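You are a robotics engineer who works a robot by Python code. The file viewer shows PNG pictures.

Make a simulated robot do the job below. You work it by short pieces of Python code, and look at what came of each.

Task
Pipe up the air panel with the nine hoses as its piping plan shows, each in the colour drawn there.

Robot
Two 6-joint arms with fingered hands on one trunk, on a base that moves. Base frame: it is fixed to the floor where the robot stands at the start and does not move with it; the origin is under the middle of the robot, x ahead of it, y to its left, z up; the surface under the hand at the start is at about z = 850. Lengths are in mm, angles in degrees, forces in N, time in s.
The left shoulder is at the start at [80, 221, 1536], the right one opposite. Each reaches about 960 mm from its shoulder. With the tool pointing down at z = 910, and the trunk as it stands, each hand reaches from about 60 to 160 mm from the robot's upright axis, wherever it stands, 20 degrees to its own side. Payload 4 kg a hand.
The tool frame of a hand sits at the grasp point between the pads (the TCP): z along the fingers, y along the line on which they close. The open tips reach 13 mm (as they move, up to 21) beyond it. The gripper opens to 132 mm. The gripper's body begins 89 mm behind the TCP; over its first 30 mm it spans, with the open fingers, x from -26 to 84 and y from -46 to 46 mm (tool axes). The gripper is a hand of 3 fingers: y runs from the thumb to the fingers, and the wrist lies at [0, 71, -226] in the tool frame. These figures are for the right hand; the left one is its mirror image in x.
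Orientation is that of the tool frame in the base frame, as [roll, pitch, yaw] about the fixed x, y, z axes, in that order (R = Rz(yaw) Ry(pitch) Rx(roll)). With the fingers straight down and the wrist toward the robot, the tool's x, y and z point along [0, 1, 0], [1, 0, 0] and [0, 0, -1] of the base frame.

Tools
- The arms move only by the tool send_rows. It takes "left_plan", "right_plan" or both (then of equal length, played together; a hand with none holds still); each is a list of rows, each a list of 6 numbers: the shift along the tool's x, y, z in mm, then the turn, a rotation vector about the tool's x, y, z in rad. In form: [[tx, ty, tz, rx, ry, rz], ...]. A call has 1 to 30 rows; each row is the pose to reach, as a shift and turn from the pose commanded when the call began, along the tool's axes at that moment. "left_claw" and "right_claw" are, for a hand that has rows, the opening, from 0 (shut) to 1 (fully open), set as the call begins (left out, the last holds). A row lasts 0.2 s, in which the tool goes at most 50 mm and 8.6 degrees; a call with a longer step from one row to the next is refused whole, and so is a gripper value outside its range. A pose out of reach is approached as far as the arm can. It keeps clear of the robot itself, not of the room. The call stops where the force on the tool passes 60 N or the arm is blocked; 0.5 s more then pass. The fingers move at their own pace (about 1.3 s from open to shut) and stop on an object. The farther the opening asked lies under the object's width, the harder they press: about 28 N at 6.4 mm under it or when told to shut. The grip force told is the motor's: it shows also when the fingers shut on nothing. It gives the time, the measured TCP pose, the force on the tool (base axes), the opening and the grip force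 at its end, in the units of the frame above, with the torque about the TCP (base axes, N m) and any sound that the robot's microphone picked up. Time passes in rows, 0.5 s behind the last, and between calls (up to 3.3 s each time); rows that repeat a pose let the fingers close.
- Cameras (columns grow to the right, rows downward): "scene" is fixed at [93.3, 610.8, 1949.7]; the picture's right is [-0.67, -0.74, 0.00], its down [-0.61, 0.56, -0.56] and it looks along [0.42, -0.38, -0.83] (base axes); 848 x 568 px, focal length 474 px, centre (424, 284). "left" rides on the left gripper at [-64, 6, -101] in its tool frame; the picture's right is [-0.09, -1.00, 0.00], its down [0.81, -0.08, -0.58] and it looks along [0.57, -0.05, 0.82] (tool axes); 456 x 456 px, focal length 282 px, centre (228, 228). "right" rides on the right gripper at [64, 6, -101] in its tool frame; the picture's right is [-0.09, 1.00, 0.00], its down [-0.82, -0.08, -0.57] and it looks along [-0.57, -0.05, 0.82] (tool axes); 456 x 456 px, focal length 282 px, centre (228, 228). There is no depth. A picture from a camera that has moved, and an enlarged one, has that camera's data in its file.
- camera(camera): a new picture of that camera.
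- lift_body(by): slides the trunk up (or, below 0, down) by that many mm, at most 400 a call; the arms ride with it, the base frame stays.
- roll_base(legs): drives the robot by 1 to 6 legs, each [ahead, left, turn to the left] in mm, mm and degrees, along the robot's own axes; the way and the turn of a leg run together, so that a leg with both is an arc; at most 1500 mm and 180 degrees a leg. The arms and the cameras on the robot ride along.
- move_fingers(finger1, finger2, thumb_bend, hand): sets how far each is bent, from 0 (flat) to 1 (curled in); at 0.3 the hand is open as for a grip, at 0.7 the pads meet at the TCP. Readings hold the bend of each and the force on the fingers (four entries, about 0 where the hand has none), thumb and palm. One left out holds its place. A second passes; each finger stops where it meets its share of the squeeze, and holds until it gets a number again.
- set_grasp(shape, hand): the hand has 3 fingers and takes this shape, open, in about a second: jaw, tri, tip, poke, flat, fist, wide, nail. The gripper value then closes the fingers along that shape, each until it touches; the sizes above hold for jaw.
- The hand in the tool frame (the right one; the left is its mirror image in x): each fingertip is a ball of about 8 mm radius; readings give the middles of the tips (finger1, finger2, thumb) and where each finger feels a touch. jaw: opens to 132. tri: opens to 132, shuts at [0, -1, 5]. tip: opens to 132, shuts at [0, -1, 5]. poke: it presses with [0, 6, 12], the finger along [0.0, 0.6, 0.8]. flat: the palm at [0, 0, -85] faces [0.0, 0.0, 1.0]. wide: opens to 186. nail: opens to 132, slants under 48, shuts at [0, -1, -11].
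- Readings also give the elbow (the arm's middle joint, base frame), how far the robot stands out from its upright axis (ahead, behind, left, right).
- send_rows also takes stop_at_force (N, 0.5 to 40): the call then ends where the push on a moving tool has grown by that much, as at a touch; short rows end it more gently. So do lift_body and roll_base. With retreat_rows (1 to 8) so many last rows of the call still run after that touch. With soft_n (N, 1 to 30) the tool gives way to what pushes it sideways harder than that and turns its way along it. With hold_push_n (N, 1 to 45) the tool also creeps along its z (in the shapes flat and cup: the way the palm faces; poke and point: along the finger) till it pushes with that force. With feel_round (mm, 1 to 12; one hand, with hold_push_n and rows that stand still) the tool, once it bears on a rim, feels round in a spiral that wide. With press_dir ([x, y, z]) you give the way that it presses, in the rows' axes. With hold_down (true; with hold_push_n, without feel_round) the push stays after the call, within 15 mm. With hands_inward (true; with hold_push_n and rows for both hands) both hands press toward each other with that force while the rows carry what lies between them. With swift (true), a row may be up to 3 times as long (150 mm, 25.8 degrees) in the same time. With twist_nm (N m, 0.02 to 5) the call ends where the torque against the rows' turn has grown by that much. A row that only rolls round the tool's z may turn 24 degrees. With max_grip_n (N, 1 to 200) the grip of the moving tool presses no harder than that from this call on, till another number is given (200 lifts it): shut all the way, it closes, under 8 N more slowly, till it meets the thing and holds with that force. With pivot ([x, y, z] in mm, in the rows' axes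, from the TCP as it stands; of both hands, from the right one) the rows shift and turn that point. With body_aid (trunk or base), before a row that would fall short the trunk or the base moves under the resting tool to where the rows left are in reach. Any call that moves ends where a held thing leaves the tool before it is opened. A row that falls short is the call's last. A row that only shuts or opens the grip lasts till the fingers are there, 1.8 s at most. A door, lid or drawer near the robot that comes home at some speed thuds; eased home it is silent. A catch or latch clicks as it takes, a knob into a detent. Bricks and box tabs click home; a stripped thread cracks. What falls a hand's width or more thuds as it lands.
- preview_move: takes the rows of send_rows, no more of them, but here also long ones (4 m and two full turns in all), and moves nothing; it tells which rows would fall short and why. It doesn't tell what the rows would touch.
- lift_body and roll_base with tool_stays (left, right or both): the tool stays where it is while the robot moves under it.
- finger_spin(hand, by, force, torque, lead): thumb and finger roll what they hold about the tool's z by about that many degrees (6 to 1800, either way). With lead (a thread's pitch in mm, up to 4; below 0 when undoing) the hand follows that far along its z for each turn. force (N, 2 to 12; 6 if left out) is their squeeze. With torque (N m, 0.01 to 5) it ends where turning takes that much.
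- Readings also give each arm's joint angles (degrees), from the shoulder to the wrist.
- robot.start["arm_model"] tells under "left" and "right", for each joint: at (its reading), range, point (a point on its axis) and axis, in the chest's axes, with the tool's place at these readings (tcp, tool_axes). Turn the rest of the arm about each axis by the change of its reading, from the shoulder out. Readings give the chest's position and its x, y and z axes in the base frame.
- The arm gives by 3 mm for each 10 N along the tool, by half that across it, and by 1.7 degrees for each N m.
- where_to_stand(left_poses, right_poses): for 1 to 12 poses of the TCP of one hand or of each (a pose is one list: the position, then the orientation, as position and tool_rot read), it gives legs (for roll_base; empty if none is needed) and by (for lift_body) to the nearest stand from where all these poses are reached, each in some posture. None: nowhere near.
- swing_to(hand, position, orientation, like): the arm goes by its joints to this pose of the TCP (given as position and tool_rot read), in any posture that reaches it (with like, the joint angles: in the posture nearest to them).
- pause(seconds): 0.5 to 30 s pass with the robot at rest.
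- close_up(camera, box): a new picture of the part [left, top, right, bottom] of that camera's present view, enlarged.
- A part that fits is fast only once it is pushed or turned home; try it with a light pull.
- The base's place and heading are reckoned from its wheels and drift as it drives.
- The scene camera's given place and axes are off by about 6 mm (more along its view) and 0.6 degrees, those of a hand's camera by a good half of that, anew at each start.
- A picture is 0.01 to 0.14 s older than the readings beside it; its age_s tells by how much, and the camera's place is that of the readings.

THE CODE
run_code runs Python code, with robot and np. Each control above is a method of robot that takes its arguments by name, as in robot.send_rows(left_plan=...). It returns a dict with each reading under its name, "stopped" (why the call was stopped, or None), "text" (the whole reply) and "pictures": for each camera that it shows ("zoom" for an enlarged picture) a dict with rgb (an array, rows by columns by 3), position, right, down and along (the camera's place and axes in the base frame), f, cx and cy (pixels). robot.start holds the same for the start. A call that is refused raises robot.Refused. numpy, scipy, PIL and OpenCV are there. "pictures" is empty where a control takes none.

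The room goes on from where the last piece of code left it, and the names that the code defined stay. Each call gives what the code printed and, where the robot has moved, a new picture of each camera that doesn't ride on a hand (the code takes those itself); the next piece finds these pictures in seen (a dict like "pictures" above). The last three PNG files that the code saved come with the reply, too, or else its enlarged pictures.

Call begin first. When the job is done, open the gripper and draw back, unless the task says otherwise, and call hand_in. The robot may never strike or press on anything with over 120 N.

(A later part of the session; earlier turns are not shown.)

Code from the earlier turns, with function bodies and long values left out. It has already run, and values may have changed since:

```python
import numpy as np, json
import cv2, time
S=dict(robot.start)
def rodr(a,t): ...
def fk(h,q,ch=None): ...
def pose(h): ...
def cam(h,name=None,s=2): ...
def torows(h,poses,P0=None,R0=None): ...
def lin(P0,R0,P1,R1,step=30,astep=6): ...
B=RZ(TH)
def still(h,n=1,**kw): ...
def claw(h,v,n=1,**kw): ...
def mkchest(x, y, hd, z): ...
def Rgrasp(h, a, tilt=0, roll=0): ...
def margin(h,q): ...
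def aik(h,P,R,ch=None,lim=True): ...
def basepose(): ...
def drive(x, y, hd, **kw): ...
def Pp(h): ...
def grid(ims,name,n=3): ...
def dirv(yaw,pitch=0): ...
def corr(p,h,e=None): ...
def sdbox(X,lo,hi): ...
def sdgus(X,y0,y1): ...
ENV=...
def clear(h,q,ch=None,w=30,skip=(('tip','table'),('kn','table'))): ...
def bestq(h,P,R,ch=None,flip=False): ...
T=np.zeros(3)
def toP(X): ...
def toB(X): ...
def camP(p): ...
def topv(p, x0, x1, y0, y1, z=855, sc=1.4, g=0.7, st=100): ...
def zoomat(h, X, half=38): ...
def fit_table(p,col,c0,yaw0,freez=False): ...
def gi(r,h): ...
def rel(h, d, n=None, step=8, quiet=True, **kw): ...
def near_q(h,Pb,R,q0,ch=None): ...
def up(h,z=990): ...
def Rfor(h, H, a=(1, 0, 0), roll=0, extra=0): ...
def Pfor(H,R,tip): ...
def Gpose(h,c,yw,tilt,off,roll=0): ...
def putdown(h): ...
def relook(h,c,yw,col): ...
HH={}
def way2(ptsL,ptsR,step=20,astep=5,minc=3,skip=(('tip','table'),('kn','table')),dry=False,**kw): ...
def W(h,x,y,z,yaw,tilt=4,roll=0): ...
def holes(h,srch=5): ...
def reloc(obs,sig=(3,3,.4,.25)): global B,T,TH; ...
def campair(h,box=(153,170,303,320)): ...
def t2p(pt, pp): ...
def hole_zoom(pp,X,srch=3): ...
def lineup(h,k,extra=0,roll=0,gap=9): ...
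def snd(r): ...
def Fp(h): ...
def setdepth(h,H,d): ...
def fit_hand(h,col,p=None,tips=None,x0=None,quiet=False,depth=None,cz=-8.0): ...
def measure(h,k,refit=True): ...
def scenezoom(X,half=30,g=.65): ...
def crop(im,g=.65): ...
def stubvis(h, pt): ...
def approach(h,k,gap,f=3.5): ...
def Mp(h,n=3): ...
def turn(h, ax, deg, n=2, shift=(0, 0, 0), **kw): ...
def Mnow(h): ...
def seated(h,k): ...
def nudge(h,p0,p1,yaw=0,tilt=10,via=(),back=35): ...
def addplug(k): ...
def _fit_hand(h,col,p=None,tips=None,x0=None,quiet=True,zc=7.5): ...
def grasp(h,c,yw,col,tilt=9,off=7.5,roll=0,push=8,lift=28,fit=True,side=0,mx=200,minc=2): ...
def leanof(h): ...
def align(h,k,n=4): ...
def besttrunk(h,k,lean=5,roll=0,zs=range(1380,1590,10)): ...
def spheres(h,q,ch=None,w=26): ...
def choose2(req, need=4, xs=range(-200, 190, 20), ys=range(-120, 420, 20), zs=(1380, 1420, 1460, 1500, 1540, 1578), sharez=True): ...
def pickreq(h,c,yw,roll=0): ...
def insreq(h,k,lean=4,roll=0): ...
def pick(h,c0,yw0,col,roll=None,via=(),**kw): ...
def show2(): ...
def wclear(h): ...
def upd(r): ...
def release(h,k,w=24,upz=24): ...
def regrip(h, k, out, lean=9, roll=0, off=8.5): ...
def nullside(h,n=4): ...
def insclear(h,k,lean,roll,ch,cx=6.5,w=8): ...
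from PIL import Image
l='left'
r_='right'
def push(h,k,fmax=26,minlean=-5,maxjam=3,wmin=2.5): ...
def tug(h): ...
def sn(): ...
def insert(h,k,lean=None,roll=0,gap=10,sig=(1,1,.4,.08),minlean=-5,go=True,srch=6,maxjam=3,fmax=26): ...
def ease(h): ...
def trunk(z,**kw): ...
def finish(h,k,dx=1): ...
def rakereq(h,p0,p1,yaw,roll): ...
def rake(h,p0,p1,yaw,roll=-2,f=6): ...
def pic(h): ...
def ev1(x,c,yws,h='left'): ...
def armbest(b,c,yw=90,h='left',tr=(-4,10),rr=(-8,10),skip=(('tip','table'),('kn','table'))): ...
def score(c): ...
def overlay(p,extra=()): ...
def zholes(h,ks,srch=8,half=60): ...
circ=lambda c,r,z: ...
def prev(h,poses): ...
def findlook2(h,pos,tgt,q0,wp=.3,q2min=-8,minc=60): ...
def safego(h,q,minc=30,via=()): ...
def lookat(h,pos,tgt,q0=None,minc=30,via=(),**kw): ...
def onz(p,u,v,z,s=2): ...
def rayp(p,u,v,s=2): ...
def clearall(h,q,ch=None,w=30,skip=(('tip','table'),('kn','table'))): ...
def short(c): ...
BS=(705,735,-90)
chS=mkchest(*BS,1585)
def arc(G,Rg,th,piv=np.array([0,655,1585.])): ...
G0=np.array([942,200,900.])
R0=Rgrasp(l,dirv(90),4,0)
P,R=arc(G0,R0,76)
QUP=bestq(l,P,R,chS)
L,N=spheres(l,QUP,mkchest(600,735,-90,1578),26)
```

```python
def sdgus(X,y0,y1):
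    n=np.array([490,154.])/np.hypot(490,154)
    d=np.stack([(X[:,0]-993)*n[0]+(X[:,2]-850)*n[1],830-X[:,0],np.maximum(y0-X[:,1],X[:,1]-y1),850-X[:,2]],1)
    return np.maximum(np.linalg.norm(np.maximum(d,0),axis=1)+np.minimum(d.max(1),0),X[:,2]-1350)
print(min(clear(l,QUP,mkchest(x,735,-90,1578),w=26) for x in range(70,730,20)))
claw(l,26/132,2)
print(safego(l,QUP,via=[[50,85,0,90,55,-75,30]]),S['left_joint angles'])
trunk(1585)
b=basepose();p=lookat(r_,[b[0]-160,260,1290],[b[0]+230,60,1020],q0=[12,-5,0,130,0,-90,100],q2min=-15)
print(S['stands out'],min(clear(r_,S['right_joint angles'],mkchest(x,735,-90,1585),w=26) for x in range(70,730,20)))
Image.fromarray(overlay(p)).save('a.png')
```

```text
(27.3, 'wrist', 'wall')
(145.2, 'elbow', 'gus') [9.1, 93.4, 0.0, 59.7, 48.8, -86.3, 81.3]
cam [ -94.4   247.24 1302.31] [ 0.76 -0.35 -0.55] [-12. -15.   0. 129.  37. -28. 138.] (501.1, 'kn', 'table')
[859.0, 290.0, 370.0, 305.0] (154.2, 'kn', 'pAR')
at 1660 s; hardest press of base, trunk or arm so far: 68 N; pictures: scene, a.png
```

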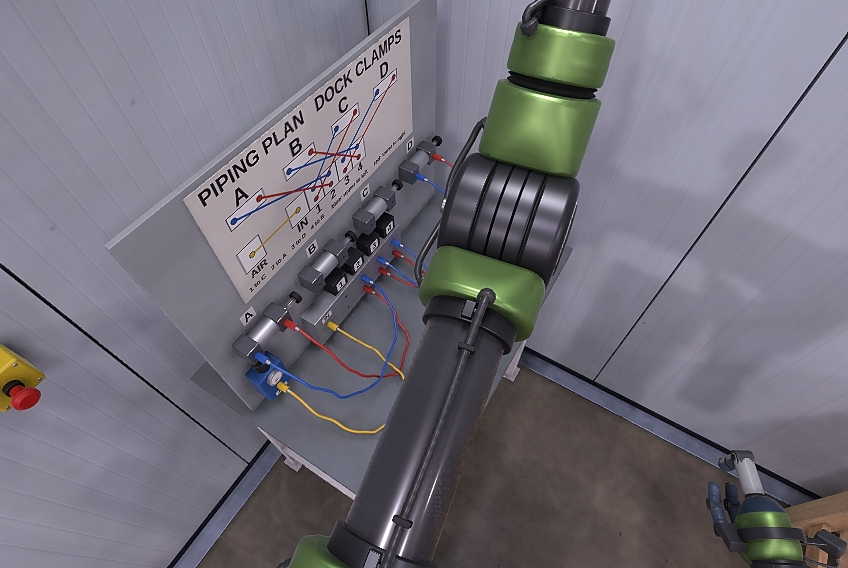

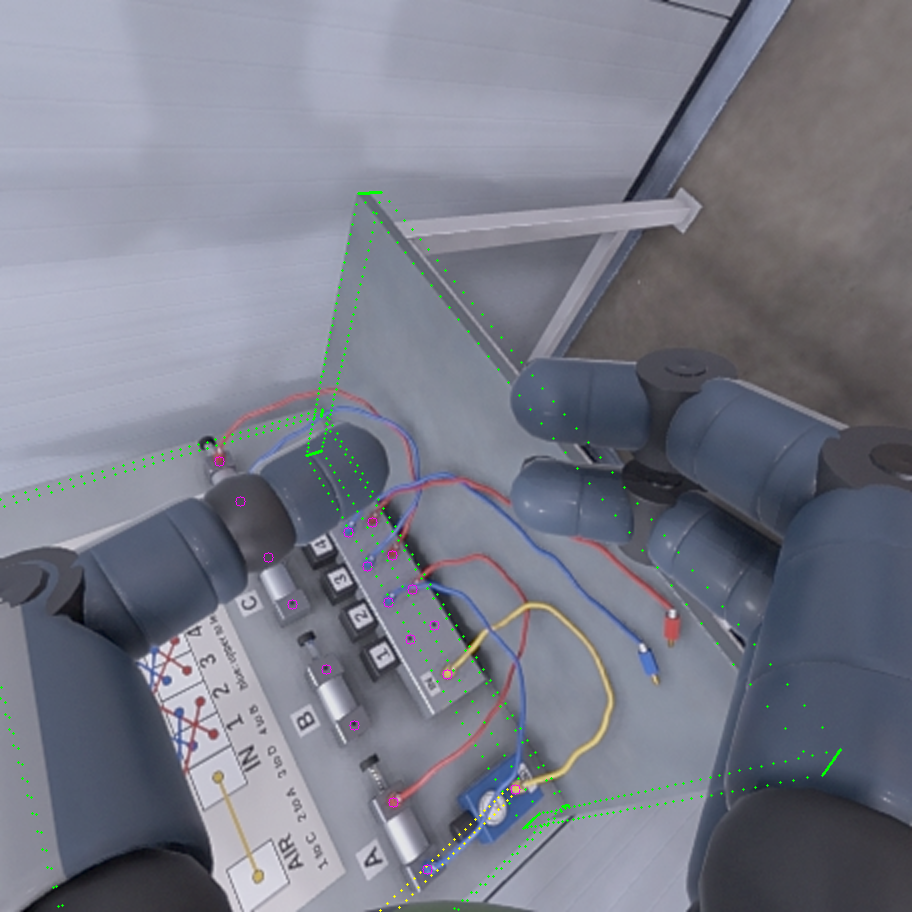

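```python
claw(r_,1,2)
drive(400,738,-90)
def reloc_r(sig=(8,8,.4,.6),srch=14,h=r_):
    ob=holes(h,srch)
    if len(ob[1])>=3:
        reloc([ob],sig);ob=holes(h,5);reloc([ob],(2,2,.3,.2))
    else:print('few holes',ob[1].keys())
    print('base',basepose());return camP(ob[0])
still(r_,2);p=reloc_r();Image.fromarray(overlay(p)).save('a.png')
```

```text
drive None [398.13 733.65 -90.05] [859.0, 290.0, 372.0, 303.0]
reloc [-0.42 -3.77 -0.38 -0.02] [['BL', 'BR', 'CL', 'CR', 'u1', 'l1']] res 0.1
reloc [-0.03 -0.01 -0.   -0.  ] [['BL', 'BR', 'CL', 'CR', 'u1', 'l1']] res 0.1
base [398.12 737.18 -90.02]
at 1665 s; hardest press of base, trunk or arm so far: 68 N; pictures: scene, a.png
```

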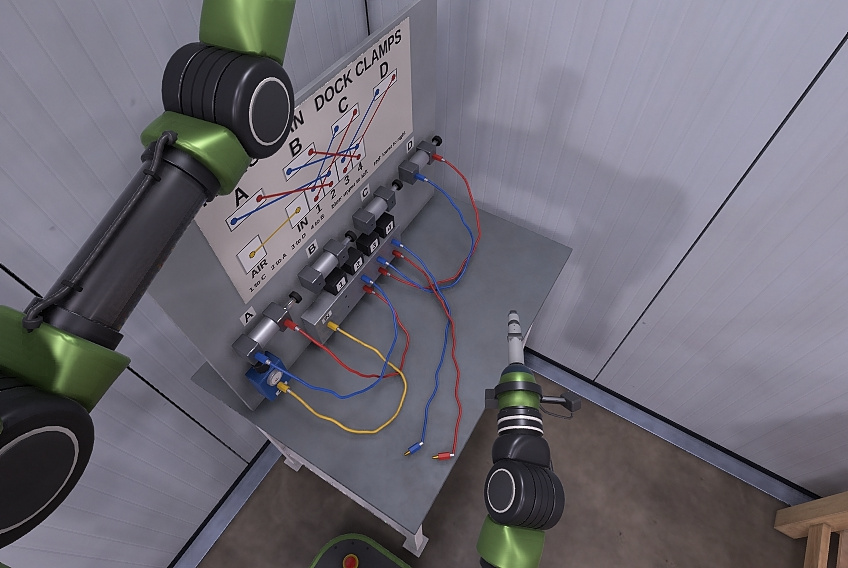

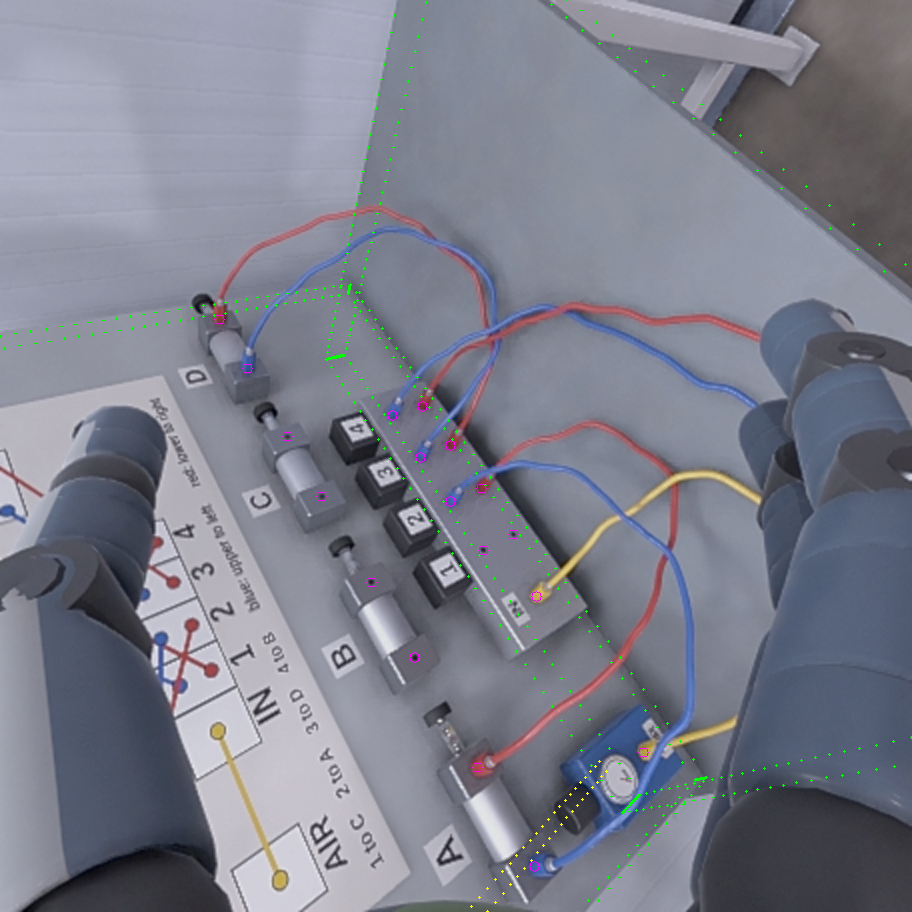

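```python
drive(560,734,-90);still(r_,2);p=reloc_r()
drive(700,734,-90);still(r_,2);p=reloc_r();Image.fromarray(overlay(p)).save('a.png')
print(short(clearall(l,np.array(S['left_joint angles']))),S['chest position'])
p=camP(corr(cam(l),l));Image.fromarray(overlay(p)).save('b.png')
```

```text
drive None [563.24 735.1  -90.32] [859.0, 290.0, 373.0, 302.0]
reloc [ 1.68 -0.57  0.1  -0.1 ] [['BL', 'BR', 'CL', 'CR', 'u1', 'l1']] res 0.4
reloc [ 0.06 -0.03 -0.04 -0.01] [['BL', 'BR', 'CL', 'CR', 'u1', 'l1']] res 0.4
base [560.   735.21 -90.21]
drive None [693.81 731.58 -89.91] [859.0, 290.0, 367.0, 307.0]
reloc [-0.52  2.16  0.08  0.1 ] [['BL', 'BR', 'CL', 'CR', 'u1', 'l1']] res 0.6
reloc [ 0.05 -0.02 -0.05  0.01] [['BL', 'BR', 'CL', 'CR', 'u1', 'l1']] res 0.6
base [695.5  729.58 -90.01]
wall 38wr conduit 59sh [459.4, 909.8, 1585.1]
at 1671 s; hardest press of base, trunk or arm so far: 68 N; pictures: scene, a.png, b.png
```

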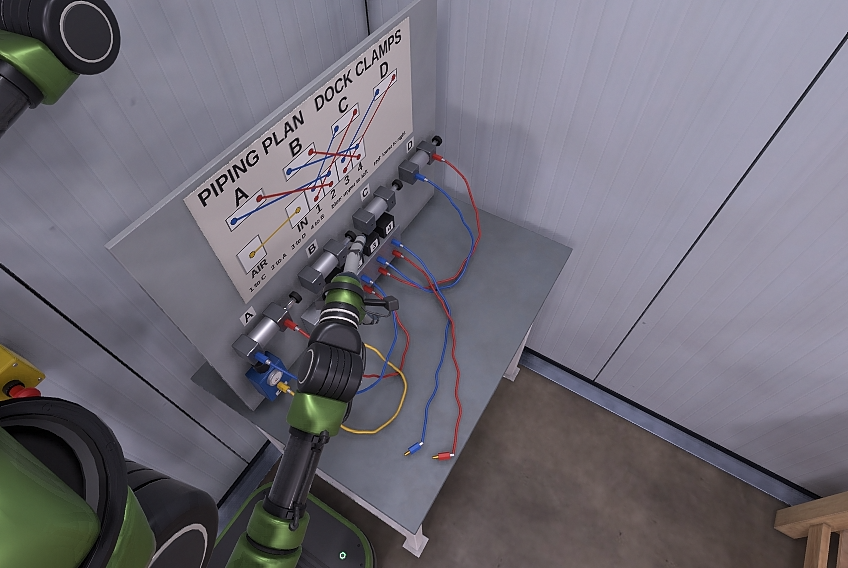

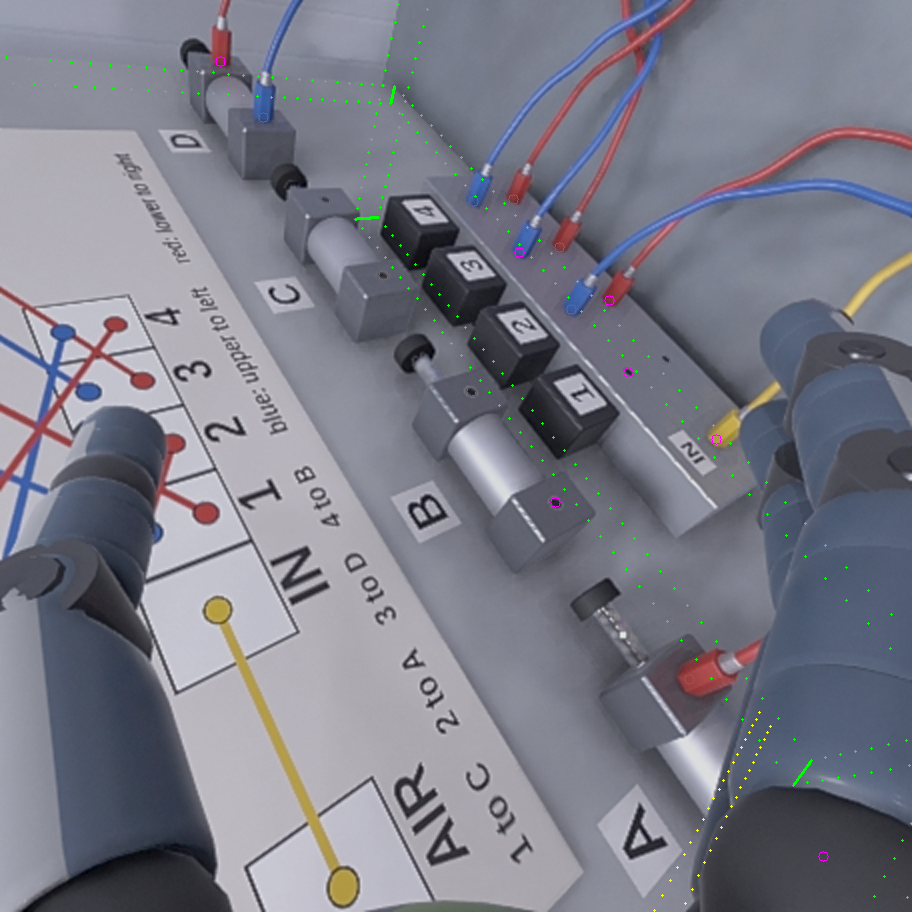

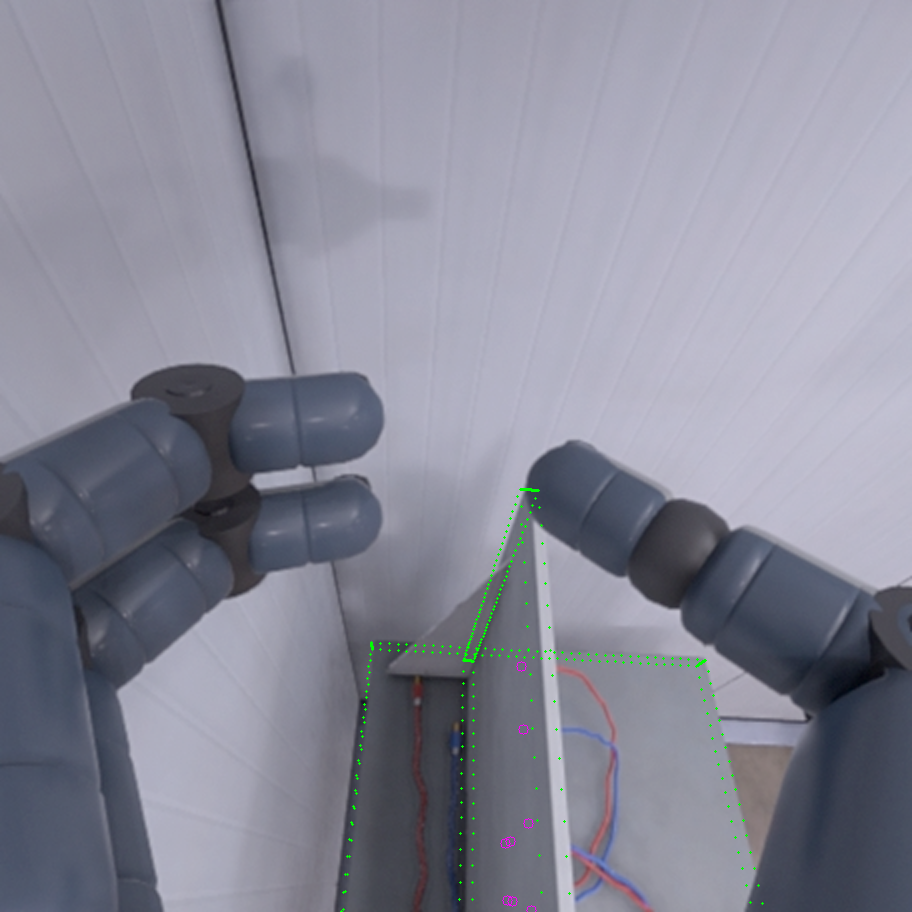

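```python
def cplan(h,pts,step=25,astep=5):
    cur=pose(h);q=np.array(S[h+'_joint angles']);poses=[];qs=[]
    for P,R in pts:
        tg=(toB(P),cur[1] if R is None else R)
        for Pk,Rk in lin(*cur,*tg,step,astep):
            q2=near_q(h,Pk,Rk,q)
            if q2 is None or np.abs(q2-q).max()>30 or margin(h,q2)<.5:raise Exception('joint trouble %s %s %s'%(toP(Pk),q,q2))
            q=q2;poses.append((Pk,Rk));qs.append(q)
        cur=tg
    return poses,qs
def tight(pts,step=20,astep=4,minc=15,mine=30,w=None,chunk=8,dry=False,h='left',**kw):
    poses,qs=cplan(h,pts,step,astep);w=S[h+'_grip_width'] if w is None else w
    cs=[clearall(h,q,w=w) for q in qs];m={k:min(c[k] for c in cs) for k in cs[0]}
    print(' path',short(m),'q',qs[-1].round())
    if dry:return m
    if min(v[0] for k,v in m.items() if k!='table')<minc or m['estop'][0]<mine:raise Exception('clearance')
    t=prev(h,poses)
    if 'every row' not in t:raise Exception(t)
    for i in range(0,len(poses),chunk):
        r=upd(robot.send_rows(**{h+'_plan':torows(h,poses[i:i+chunk])},**kw));e=np.linalg.norm(pose(h)[0]-poses[min(i+chunk,len(poses))-1][0])
        if r['stopped'] or e>7:print('STOP',r['stopped'],e,Pp(h));return None
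    return r
drive(703,735,-90);still(r_,2);reloc_r((3,3,.4,.3),6)
G0=np.array([940,200,900.])
r=tight([arc(G0,R0,th) for th in range(72,23,-4)],step=30);print(Pp(l),S['chest position'],short(clearall(l,np.array(S['left_joint angles']))))
p=camP(corr(cam(l),l));Image.fromarray(overlay(p)).save('b.png')
```

```text
drive None [704.32 738.53 -89.71] [859.0, 290.0, 371.0, 304.0]
reloc [ 0.68 -0.37  0.05  0.03] [['BL', 'BR', 'CL', 'CR', 'u1', 'l1']] res 0.5
reloc [ 0.06 -0.04 -0.06  0.01] [['BL', 'BR', 'CL', 'CR', 'u1', 'l1']] res 0.5
base [704.01 738.88 -89.85]
 path panel 31kn wall 32wr conduit 51sh gus 48el q [  8.  43.   0.  56.  42. -87.  77.]
[ 938.07  -38.69 1145.13] [464.9, 917.7, 1584.8] panel 28kn wall 37wr conduit 51sh gus 44el
at 1682 s; hardest press of base, trunk or arm so far: 68 N; pictures: scene, b.png
```

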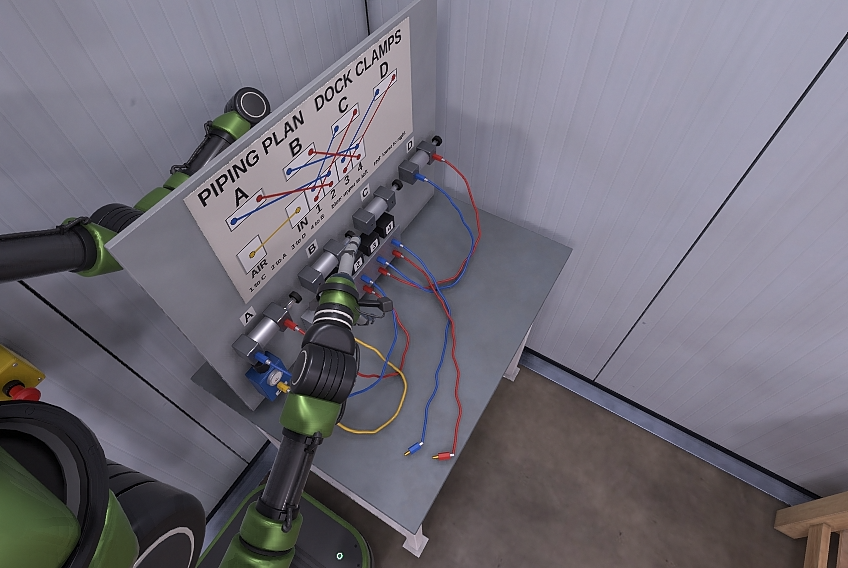

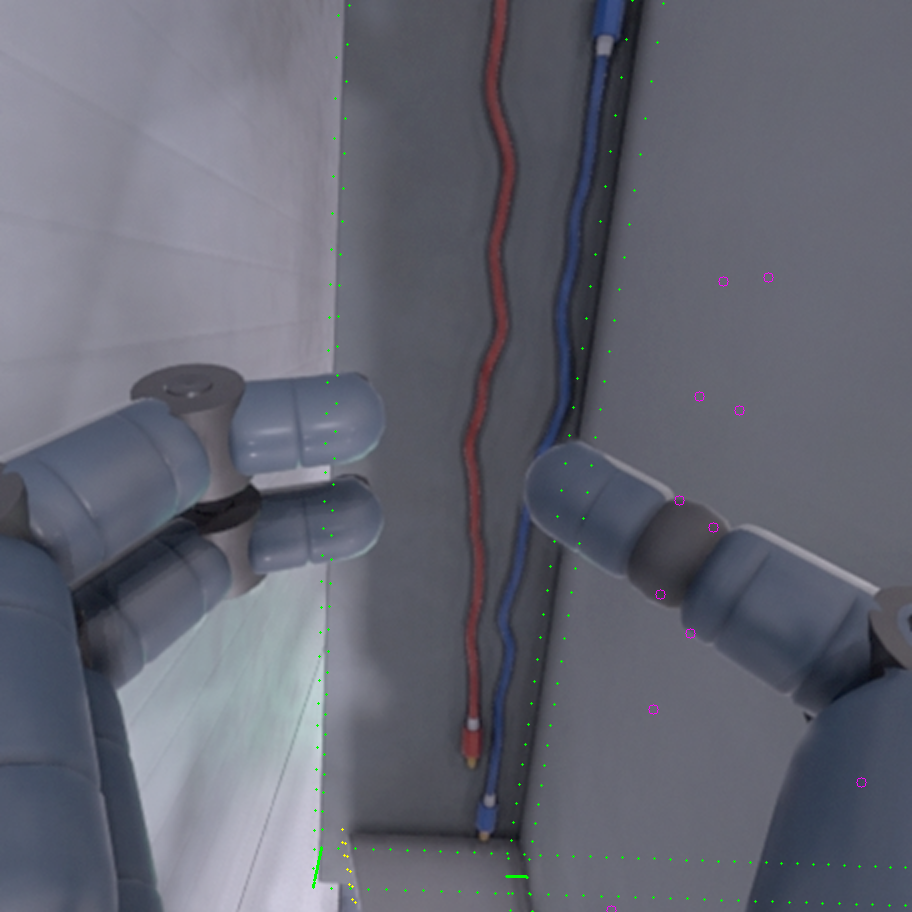

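```python
pT1=p
r=tight([arc(G0,R0,th) for th in (20,16,12,8)],step=20,chunk=4);print(Pp(l),short(clearall(l,np.array(S['left_joint angles']))))
still(l,1);p=camP(corr(cam(l),l))
Image.fromarray(np.vstack([topv(pT1,825,1030,-330,430,z=853,sc=1.4,g=.55,st=50),topv(p,825,1030,-330,430,z=853,sc=1.4,g=.55,st=50)])).save('a.png')
```

```text
path panel 30kn wall 35wr conduit 51sh gus 28el q [  9.  27.   0.  57.  40. -88.  77.]
[941.06 107.91 969.13] panel 30kn wall 35wr conduit 52sh gus 30el
at 1687 s; hardest press of base, trunk or arm so far: 68 N; pictures: scene, a.png
```

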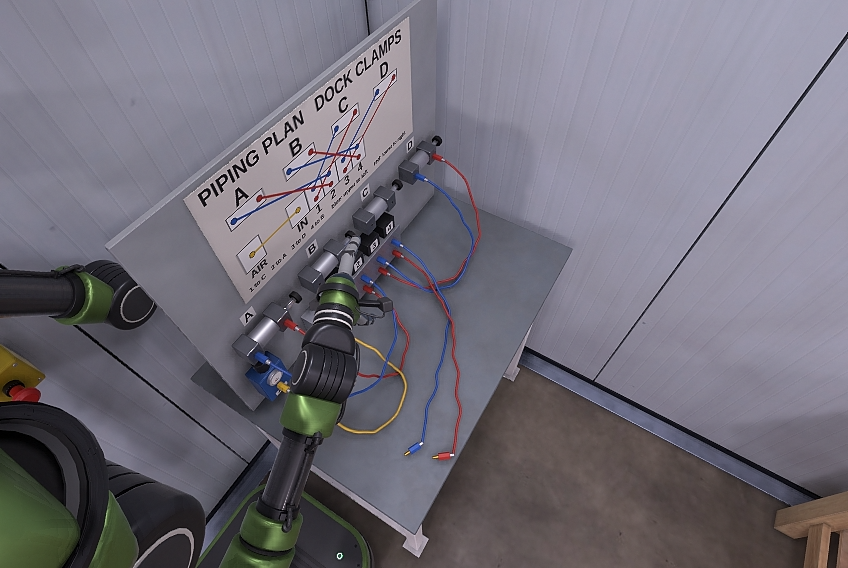

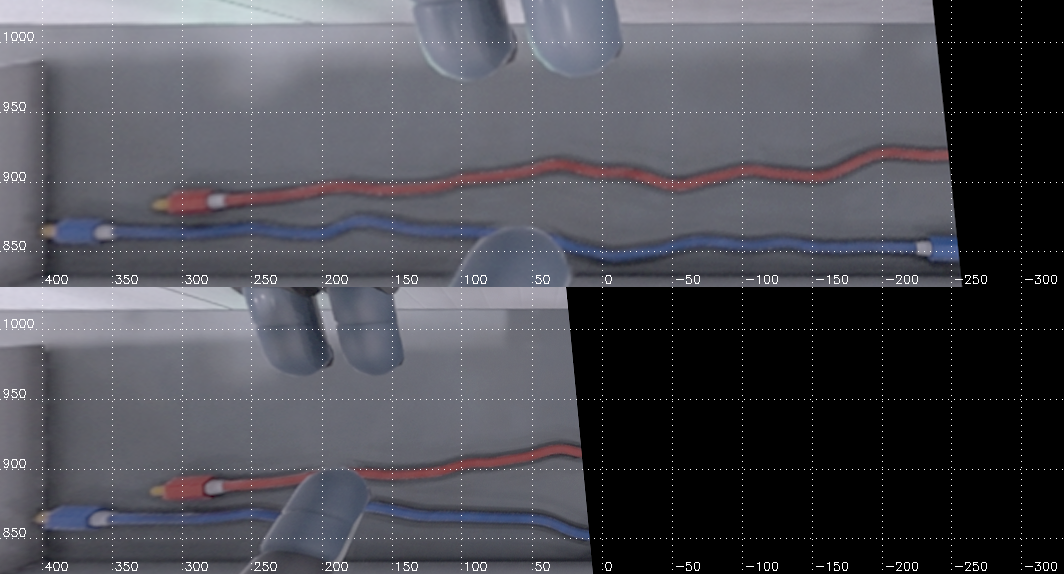

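```python
T=T+B@np.array([-4.,0,0])
_sph0=spheres
def tipP(h,i=2):
    P,R=pose(h);return toP(P+R@np.array(S[h+'_fingertips'][i]))
r=upd(robot.set_grasp(shape='jaw',hand=l)) if False else None
tight([arc(np.array([945,200,900.]),R0,6)],chunk=4)
r=upd(robot.set_grasp(shape='jaw',hand=l));print(r['left_fingertips'],Fp(l))
for i in range(2):r=upd(robot.move_fingers(hand=l,thumb_bend=.44,finger1=.1,finger2=.1))
print(r['left_fingertips'],tipP(l),tipP(l,0))
def thumbpose(X,tilt,roll=0):
    R=Rgrasp(l,dirv(90),tilt,roll);t=np.array(S['left_fingertips'][2]);return np.array(X,float)-B.T@R@t,R
print(thumbpose([882,215,859],6)[0])
r=tight([thumbpose([882,205,905],6),thumbpose([882,215,876],6)],step=12,chunk=4,w=90);still(l,1)
p=camP(corr(cam(l),l));im=topv(p,825,1030,100,430,z=853,sc=2.5,g=.55,st=50);tp=tipP(l);print(tp)
cv2.circle(im,(int((430-tp[1])*2.5),int((1030-tp[0])*2.5)),20,(0,255,0),1);Image.fromarray(im).save('a.png');Image.fromarray(overlay(p)).save('b.png')
```

```text
path panel 36kn wall 30wr conduit 48sh gus 34el q [  9.  25.   0.  57.  40. -88.  76.]
[[-11.6, 69.3, 6.3], [12.4, 70.9, 5.3], [-0.7, -73.8, 5.2]] [-1.05  0.65 -0.6 ]
[[-12.0, 95.1, -6.2], [12.4, 94.3, -6.2], [0.1, -52.3, 4.6]] [892.64 129.47 947.65] [1040.01  117.86  959.33]
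[934.3  214.42 863.56]
 path panel 23kn wall 32wr estop 66el conduit 47sh ebox 63el gus 31fo q [  9.  19.   0.  53.  39. -87.  76.]
[882.3  215.68 876.77]
at 1695 s; hardest press of base, trunk or arm so far: 68 N; pictures: scene, a.png, b.png
```

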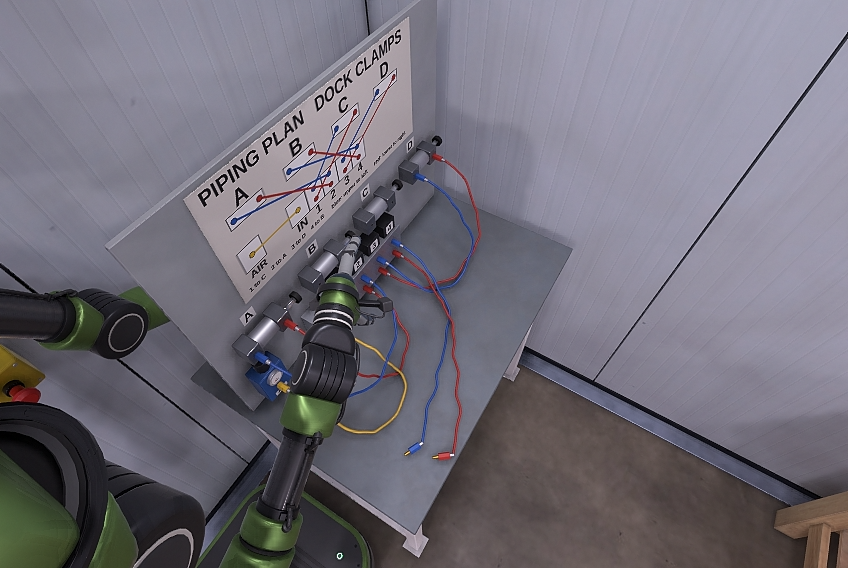

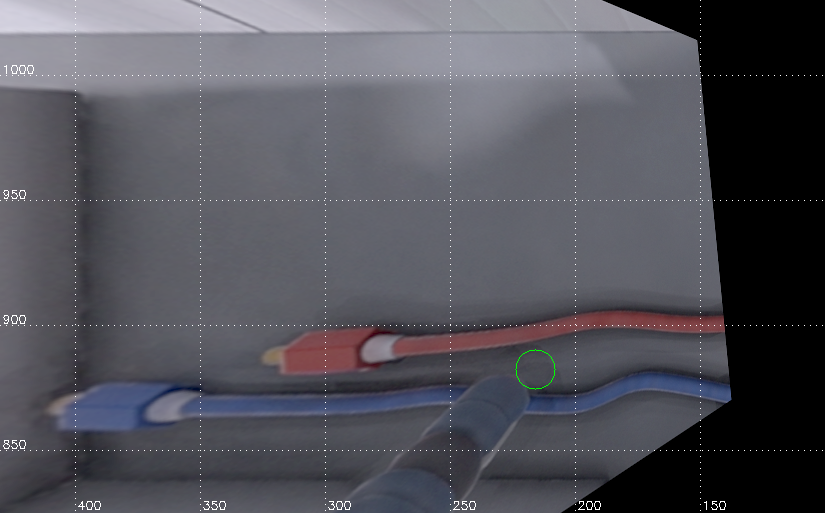

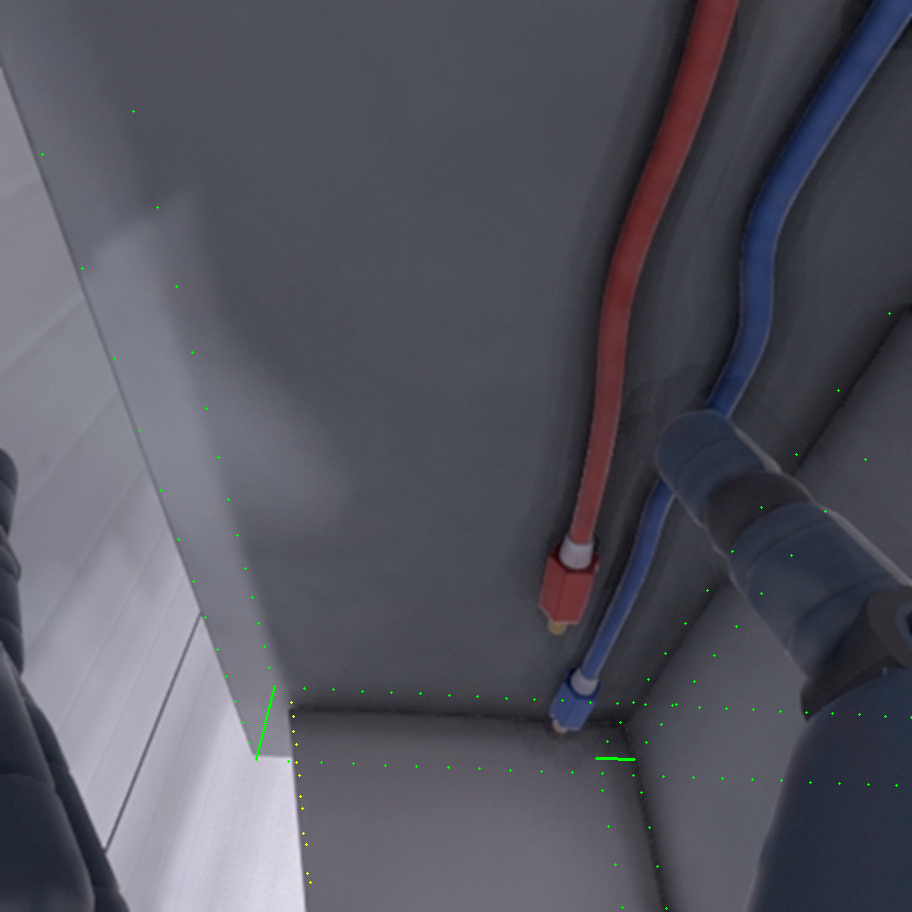

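```python
def touchdown(h,d=26,up=.7):
    r=rel(h,[0,0,-d],step=1.5,stop_at_force=2.5);still(h,1);print(' touch',Pp(h),tipP(h),bool(r['stopped']),S[h+'_finger forces'])
    rel(h,[0,0,up],1);return bool(r['stopped'])
def behind(name='a.png',y0=100,y1=430,sc=2.5):
    p=camP(corr(cam(l),l));im=topv(p,825,1030,y0,y1,z=855,sc=sc,g=.55,st=50);tp=tipP(l)
    cv2.circle(im,(int((y1-tp[1])*sc),int((1030-tp[0])*sc)),int(8*sc),(0,255,0),1);Image.fromarray(im).save(name);return p
touchdown(l)
r=rel(l,[18,0,0],step=3,stop_at_force=6);print(r['stopped'],tipP(l))
for tb in (.48,.52,.56):r=upd(robot.move_fingers(hand=l,thumb_bend=tb));print(tipP(l),Fp(l))
p=behind()
```

```text
touch [933.97 213.54 864.23] [883.17 213.16 860.1 ] True [0.0, 0.1, 0.0, 0.0, 0.1, 0.0]
None [899.16 213.68 860.18]
[895.92 212.79 859.72] [-0.2   0.69 -0.9 ]
[898.31 212.71 859.98] [-0.55  0.59  0.2 ]
[898.57 214.16 859.41] [-0.09 -0.29 -0.3 ]
at 1706 s; hardest press of base, trunk or arm so far: 68 N; pictures: scene, a.png
```

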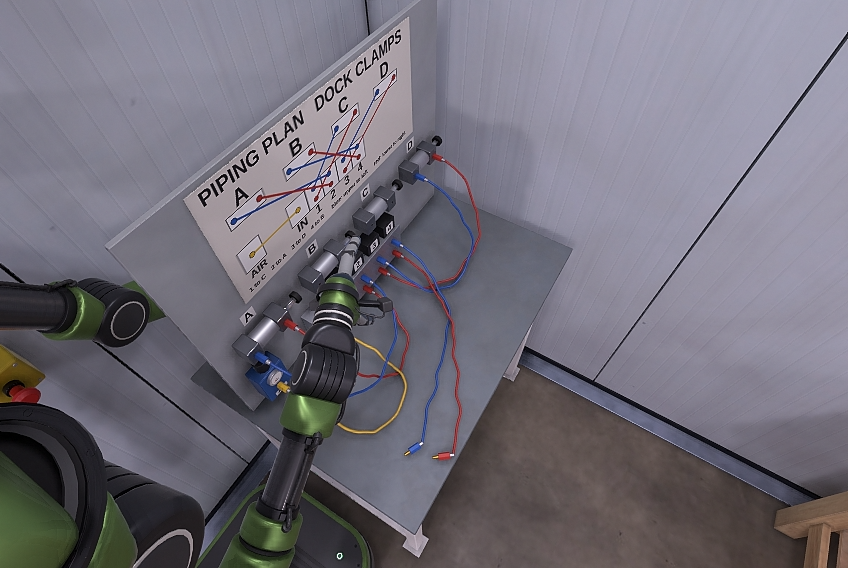

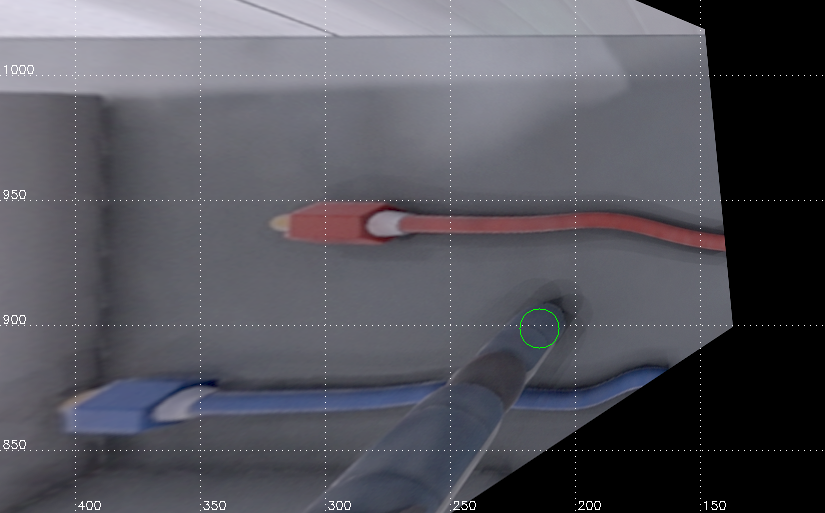

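```python
rel(l,[-4,0,12],2);tight([(np.array([943,190,905.]),Rgrasp(l,dirv(90),10,0))],chunk=4,w=90)
upd(robot.set_grasp(shape='nail',hand=l));claw(l,26/132,7);print(S['left_fingertips'],S['trunk travel left (down, up)'],basepose())
b=basepose()
for dx,dy in((0,0),(-15,0),(-25,0)):
  ch=mkchest(b[0]+dx,b[1]+dy,b[2],S['chest position'][2])
  for ti in (9,11,13):
    for ro in (-3,):
        G,Rg=Gpose(l,np.array([941,290,857.]),90,ti,7,ro)
        for dz in (0,25):
            q=bestq(l,G+[0,-dz*.9,dz],Rg,ch);print(dx,ti,ro,dz,short(clearall(l,q,ch,w=26)),q.round())
p=behind()
```

```text
path panel 32kn wall 30wr conduit 48sh gus 35el q [  9.  27.   0.  46.  38. -90.  78.]
[[-12.4, 20.7, -10.5], [11.8, 21.2, -10.8], [-0.3, -22.3, -12.0]] [-838.0, 2.0] [708.01 738.88 -89.85]
0 9 -3 0 panel 29kn wall 45wr estop 17el conduit 47sh ebox 30el gus 31fo [ 10.  11.   0.  59.  35. -87.  76.]
0 9 -3 25 panel 29kn wall 45wr estop 29el conduit 47sh ebox 37el gus 30fo [  9.  13.   0.  61.  35. -90.  79.]
0 11 -3 0 panel 29kn wall 45wr estop 25el conduit 47sh ebox 35el gus 31fo [ 10.  13.   0.  57.  35. -88.  77.]
0 11 -3 25 panel 29kn wall 44wr estop 38el conduit 47sh ebox 43el gus 28fo [  9.  15.   0.  59.  35. -90.  80.]
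0 13 -3 0 panel 29kn wall 44wr estop 34el conduit 47sh ebox 41el gus 30fo [  9.  14.   0.  54.  35. -88.  78.]
0 13 -3 25 panel 29kn wall 44wr estop 47el conduit 47sh ebox 49el gus 27fo [  9.  16.   0.  56.  35. -91.  81.]
-15 9 -3 0 panel 29kn wall 45wr estop 24el conduit 62sh ebox 40el gus 25fo [ 12.  12.   0.  58.  34. -88.  75.]
-15 9 -3 25 panel 29kn wall 45wr estop 35el conduit 62sh ebox 46el gus 24fo [ 11.  14.   0.  60.  35. -91.  77.]
-15 11 -3 0 panel 29kn wall 45wr estop 32el conduit 62sh ebox 44el gus 26fo [ 12.  13.   0.  56.  34. -89.  76.]
-15 11 -3 25 panel 29kn wall 45wr estop 43el conduit 62sh ebox 52el gus 22fo [ 11.  15.   0.  58.  34. -91.  78.]
-15 13 -3 0 panel 29kn wall 45wr estop 40el conduit 62sh ebox 49el gus 23fo [ 11.  15.   0.  54.  34. -89.  77.]
-15 13 -3 25 panel 29kn wall 44wr estop 52el conduit 62sh ebox 58el gus 20fo [ 11.  17.   0.  55.  34. -92.  79.]
-25 9 -3 0 panel 29kn wall 45wr estop 29el ebox 46el gus 21fo [ 13.  12.   0.  58.  34. -88.  74.]
-25 9 -3 25 panel 29kn wall 45wr estop 39el ebox 53el gus 19fo [ 12.  14.   0.  60.  34. -91.  76.]
-25 11 -3 0 panel 29kn wall 45wr estop 36el ebox 51el gus 22fo [ 13.  14.   0.  56.  34. -89.  75.]
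-25 11 -3 25 panel 29kn wall 45wr estop 47el ebox 58el gus 17fo [ 12.  16.   0.  57.  34. -92.  77.]
-25 13 -3 0 panel 29kn wall 45wr estop 45el ebox 55el gus 19fo [ 13.  15.   0.  53.  33. -90.  76.]
-25 13 -3 25 panel 29kn wall 44wr estop 56el ebox 63el gus 16fo [ 12.  17.   0.  55.  34. -92.  78.]
at 1713 s; hardest press of base, trunk or arm so far: 68 N; pictures: scene, a.png
```

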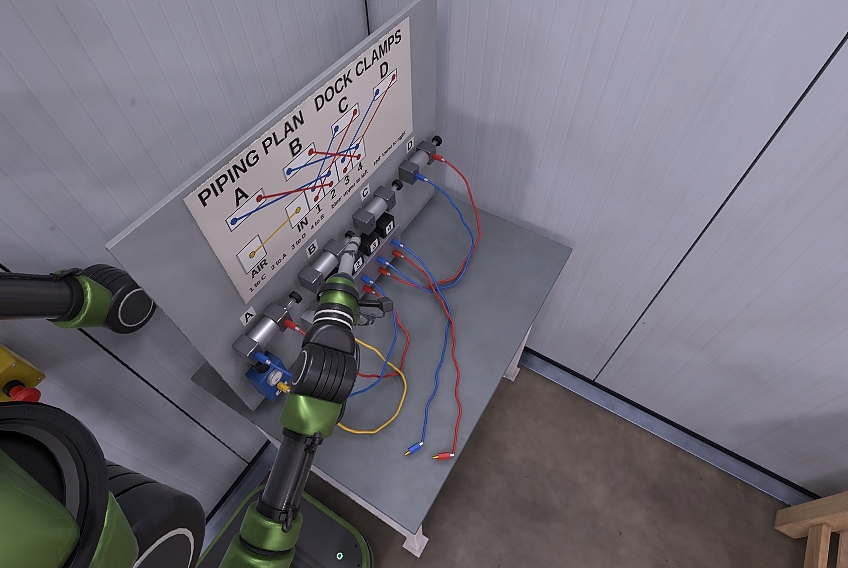

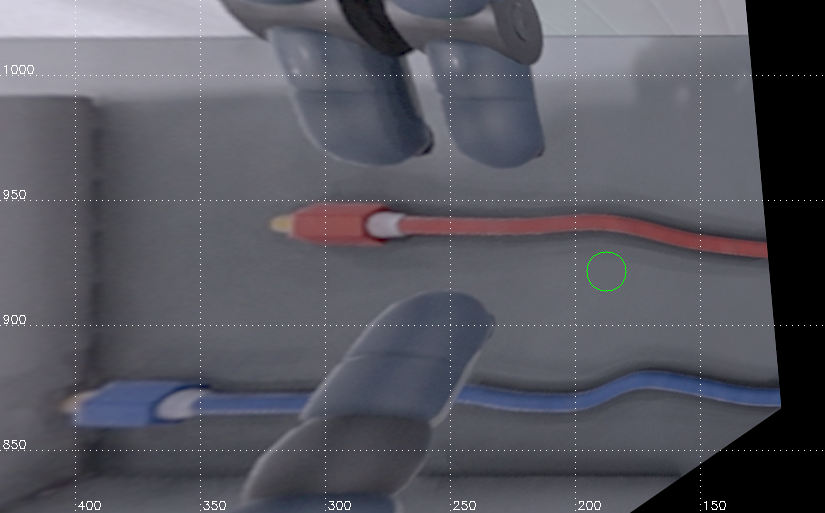

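```python
c0=np.array([940,291,857.]);G,Rg=Gpose(l,c0,90,11,6.8,-3)
tight([(G+[0,-35,52],Rg)],step=12,chunk=4,mine=22);still(l,1)
zp=zoomat(l,c0);c,yw,inf,im=fit_table(zp,'r',c0,90);print(c,yw,inf)
grid([im],'a.png',1)
```

```text
path panel 28kn wall 33wr estop 39el conduit 48sh ebox 44el gus 28fo q [  9.  14.   0.  64.  35. -94.  83.]
[940.08 285.85 856.99] 89.3988100073344 {'n': 215, 'rms': 0.17, 'spin': -2, 'pitch': -1.1}
at 1715 s; hardest press of base, trunk or arm so far: 68 N; pictures: scene, a.png
```

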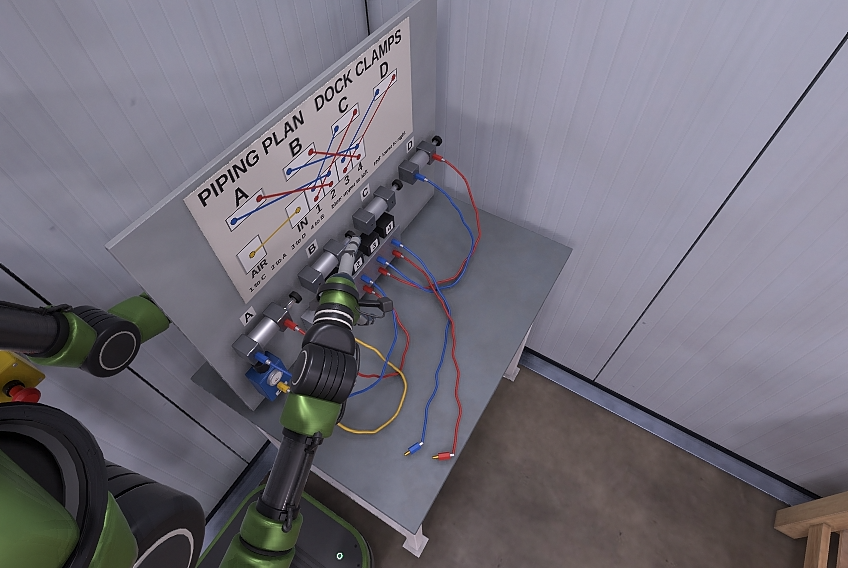

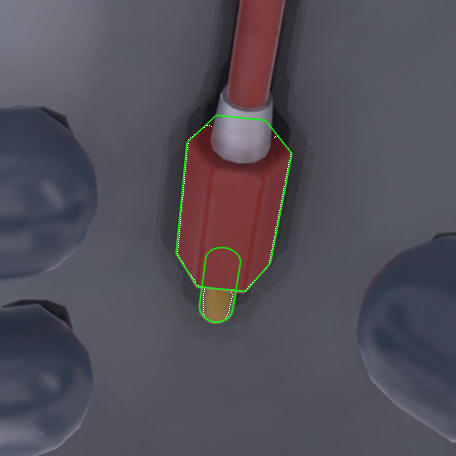

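```python
def grasp2(c,yw,col,tilt=10.5,off=6.8,roll=-3,push=8):
    h=l;G,Rg=Gpose(h,c,yw,tilt,off,roll)
    if not tight([(G+[0,-8,24],Rg),(G+[0,0,8],Rg)],step=10,chunk=3,mine=22):return
    still(h,1);pt,pp=campair(h);Pc=(t2p(pt,pp)[0]+Pp(h))/2
    d=G-Pc;print(d);r=rel(h,[d[0],d[1],0],1) if np.hypot(d[0],d[1])>1 else None
    r=rel(h,[0,0,-14],step=1.5,stop_at_force=2.5);e=Pp(h)-G;print('touch',e,r[h+'_finger forces'],bool(r['stopped']))
    if e[2]>3.8 or not r['stopped']:print('ODD touch');return None
    r=claw(h,0,2,hold_push_n=push,max_grip_n=200);r=still(h,1)
    rel(h,[0,-2,12],step=4);rel(h,[0,-10,14],step=8);r=still(h,6);gi(r,h)
    return fit_hand(h,col)
H=grasp2(c,yw,'r')
if H:HH[l]=H;grid([H['im'],cam(l)['rgb']],'a.png',2)
```

```text
path panel 28kn wall 43wr estop 24el conduit 48sh ebox 34el gus 29fo q [  9.  12.   0.  60.  35. -89.  78.]
[-0.57  0.06 -6.65]
touch [-0.73 -0.94  2.06] [0.1, 0.0, 0.0, 0.0, 1.1, 0.1] True
  w 7.1 g 27.6 [[-12.5, 11.2, -10.5], [11.9, 13.4, -10.5], [0.2, -8.8, -14.4]] [8.8, 12.9, 0.1, 0.0, 21.6, 0.1] [[-10.6, 5.7, -9.9], [13.3, 8.4, -5.9], [1.0, -5.3, -10.2]]
  in hand left : c [ 8.51  1.54 -8.  ] tip [35.53  0.48 -5.54] yaw 2.3 pitch -5.2 spin 27 rms 0.28 n 263
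at 1726 s; hardest press of base, trunk or arm so far: 68 N; pictures: scene, a.png
```

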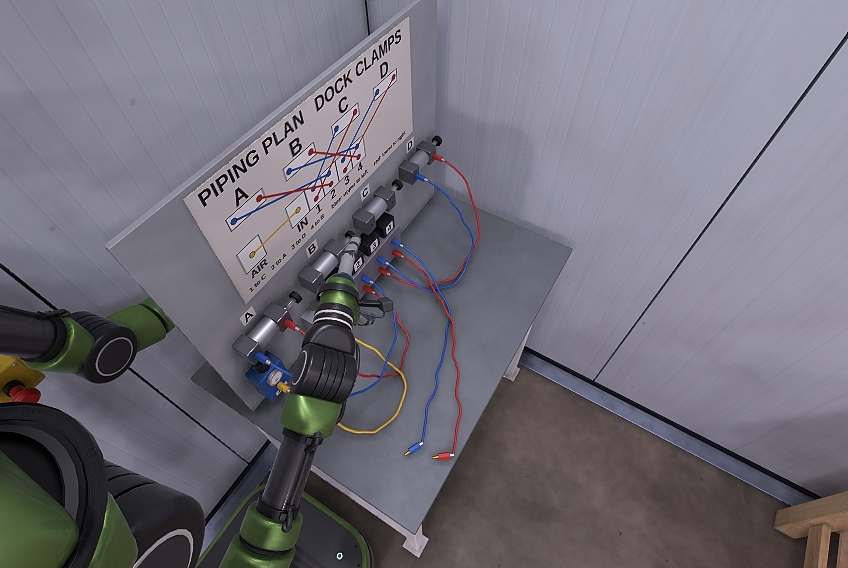

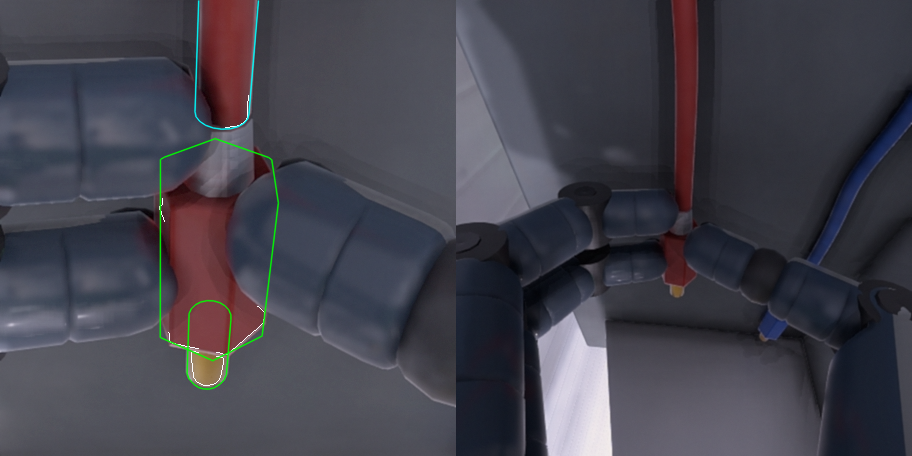

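```python
def Wl(y,z,tilt,x=942,yaw=90,roll=0):return W(l,x,y,z,yaw,tilt,roll)
LIFT=[Wl(235,925,7,roll=-1),Wl(205,1000,0),Wl(170,1100,-10),Wl(110,1220,-18),Wl(30,1340,-24),Wl(-40,1460,-30),Wl(-70,1560,-36)]
poses,qs=cplan(l,LIFT,20,4)
for P,q in list(zip(poses,qs))[::4]:print(toP(P[0]).round(),q.round(),short(clearall(l,q,w=8)))
for q in ([3,85,0,50,0,-90,0],[3,105,0,50,0,-50,0],[3,110,0,55,0,-20,0],[3,115,0,50,0,-10,0]):
    P,R=fk(l,np.array(q,float));print(q,toP(P).round(),(B.T@R[:,2]).round(2),short(clearall(l,np.array(q,float),w=8)))
```

```text
[940. 259. 885.] [ 10.  13.   0.  63.  35. -92.  80.] panel 34kn wall 43wr estop 29el conduit 48sh ebox 38el gus 30fo
[942. 229. 940.] [ 10.  13.   0.  73.  38. -97.  83.] panel 37kn wall 35wr estop 29el conduit 48sh ebox 37el gus 35fo
[ 942.  205. 1000.] [  11.   13.    0.   83.   40. -101.   86.] panel 38kn wall 32wr estop 26el conduit 48sh ebox 35el gus 42fo
[ 942.  182. 1067.] [  11.   13.    0.   94.   42. -105.   89.] panel 38kn wall 32wr estop 29el conduit 48sh ebox 36el gus 48fo
[ 942.  153. 1134.] [  10.   17.    0.  100.   44. -107.   92.] panel 38kn wall 32wr estop 49el conduit 48sh ebox 50el gus 48fo
[ 942.  119. 1203.] [  10.   23.    0.  102.   45. -109.   95.] panel 38kn wall 32wr conduit 48sh gus 41el
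[ 942.   80. 1265.] [  10.   31.    0.  100.   46. -111.   98.] panel 38kn wall 32wr conduit 48sh gus 34el
[ 942.   40. 1325.] [   9.   39.    0.   95.   47. -111.   99.] panel 38kn wall 32wr conduit 48sh gus 46el
[ 942.    0. 1391.] [   9.   49.    0.   89.   47. -110.  100.] panel 38kn wall 32wr conduit 48sh
[ 942.  -40. 1460.] [   8.   59.    0.   80.   47. -108.   98.] panel 60kn wall 32wr conduit 48sh
[ 942.  -60. 1527.] [   8.   66.    0.   76.   47. -107.   98.] panel 68el wall 32wr conduit 48sh
[3, 85, 0, 50, 0, -90, 0] [ 973. -203. 1716.] [ 0.05 -0.99 -0.09] conduit 48sh
[3, 105, 0, 50, 0, -50, 0] [ 965.  -58. 2157.] [ 0.03 -0.57  0.82] conduit 48sh
[3, 110, 0, 55, 0, -20, 0] [ 954.  145. 2301.] [-0.01  0.09  1.  ] conduit 48sh
[3, 115, 0, 50, 0, -10, 0] [ 951.  201. 2335.] [-0.01  0.26  0.97] conduit 48sh
at 1726 s; hardest press of base, trunk or arm so far: 68 N; pictures: none, as the robot has not moved
```

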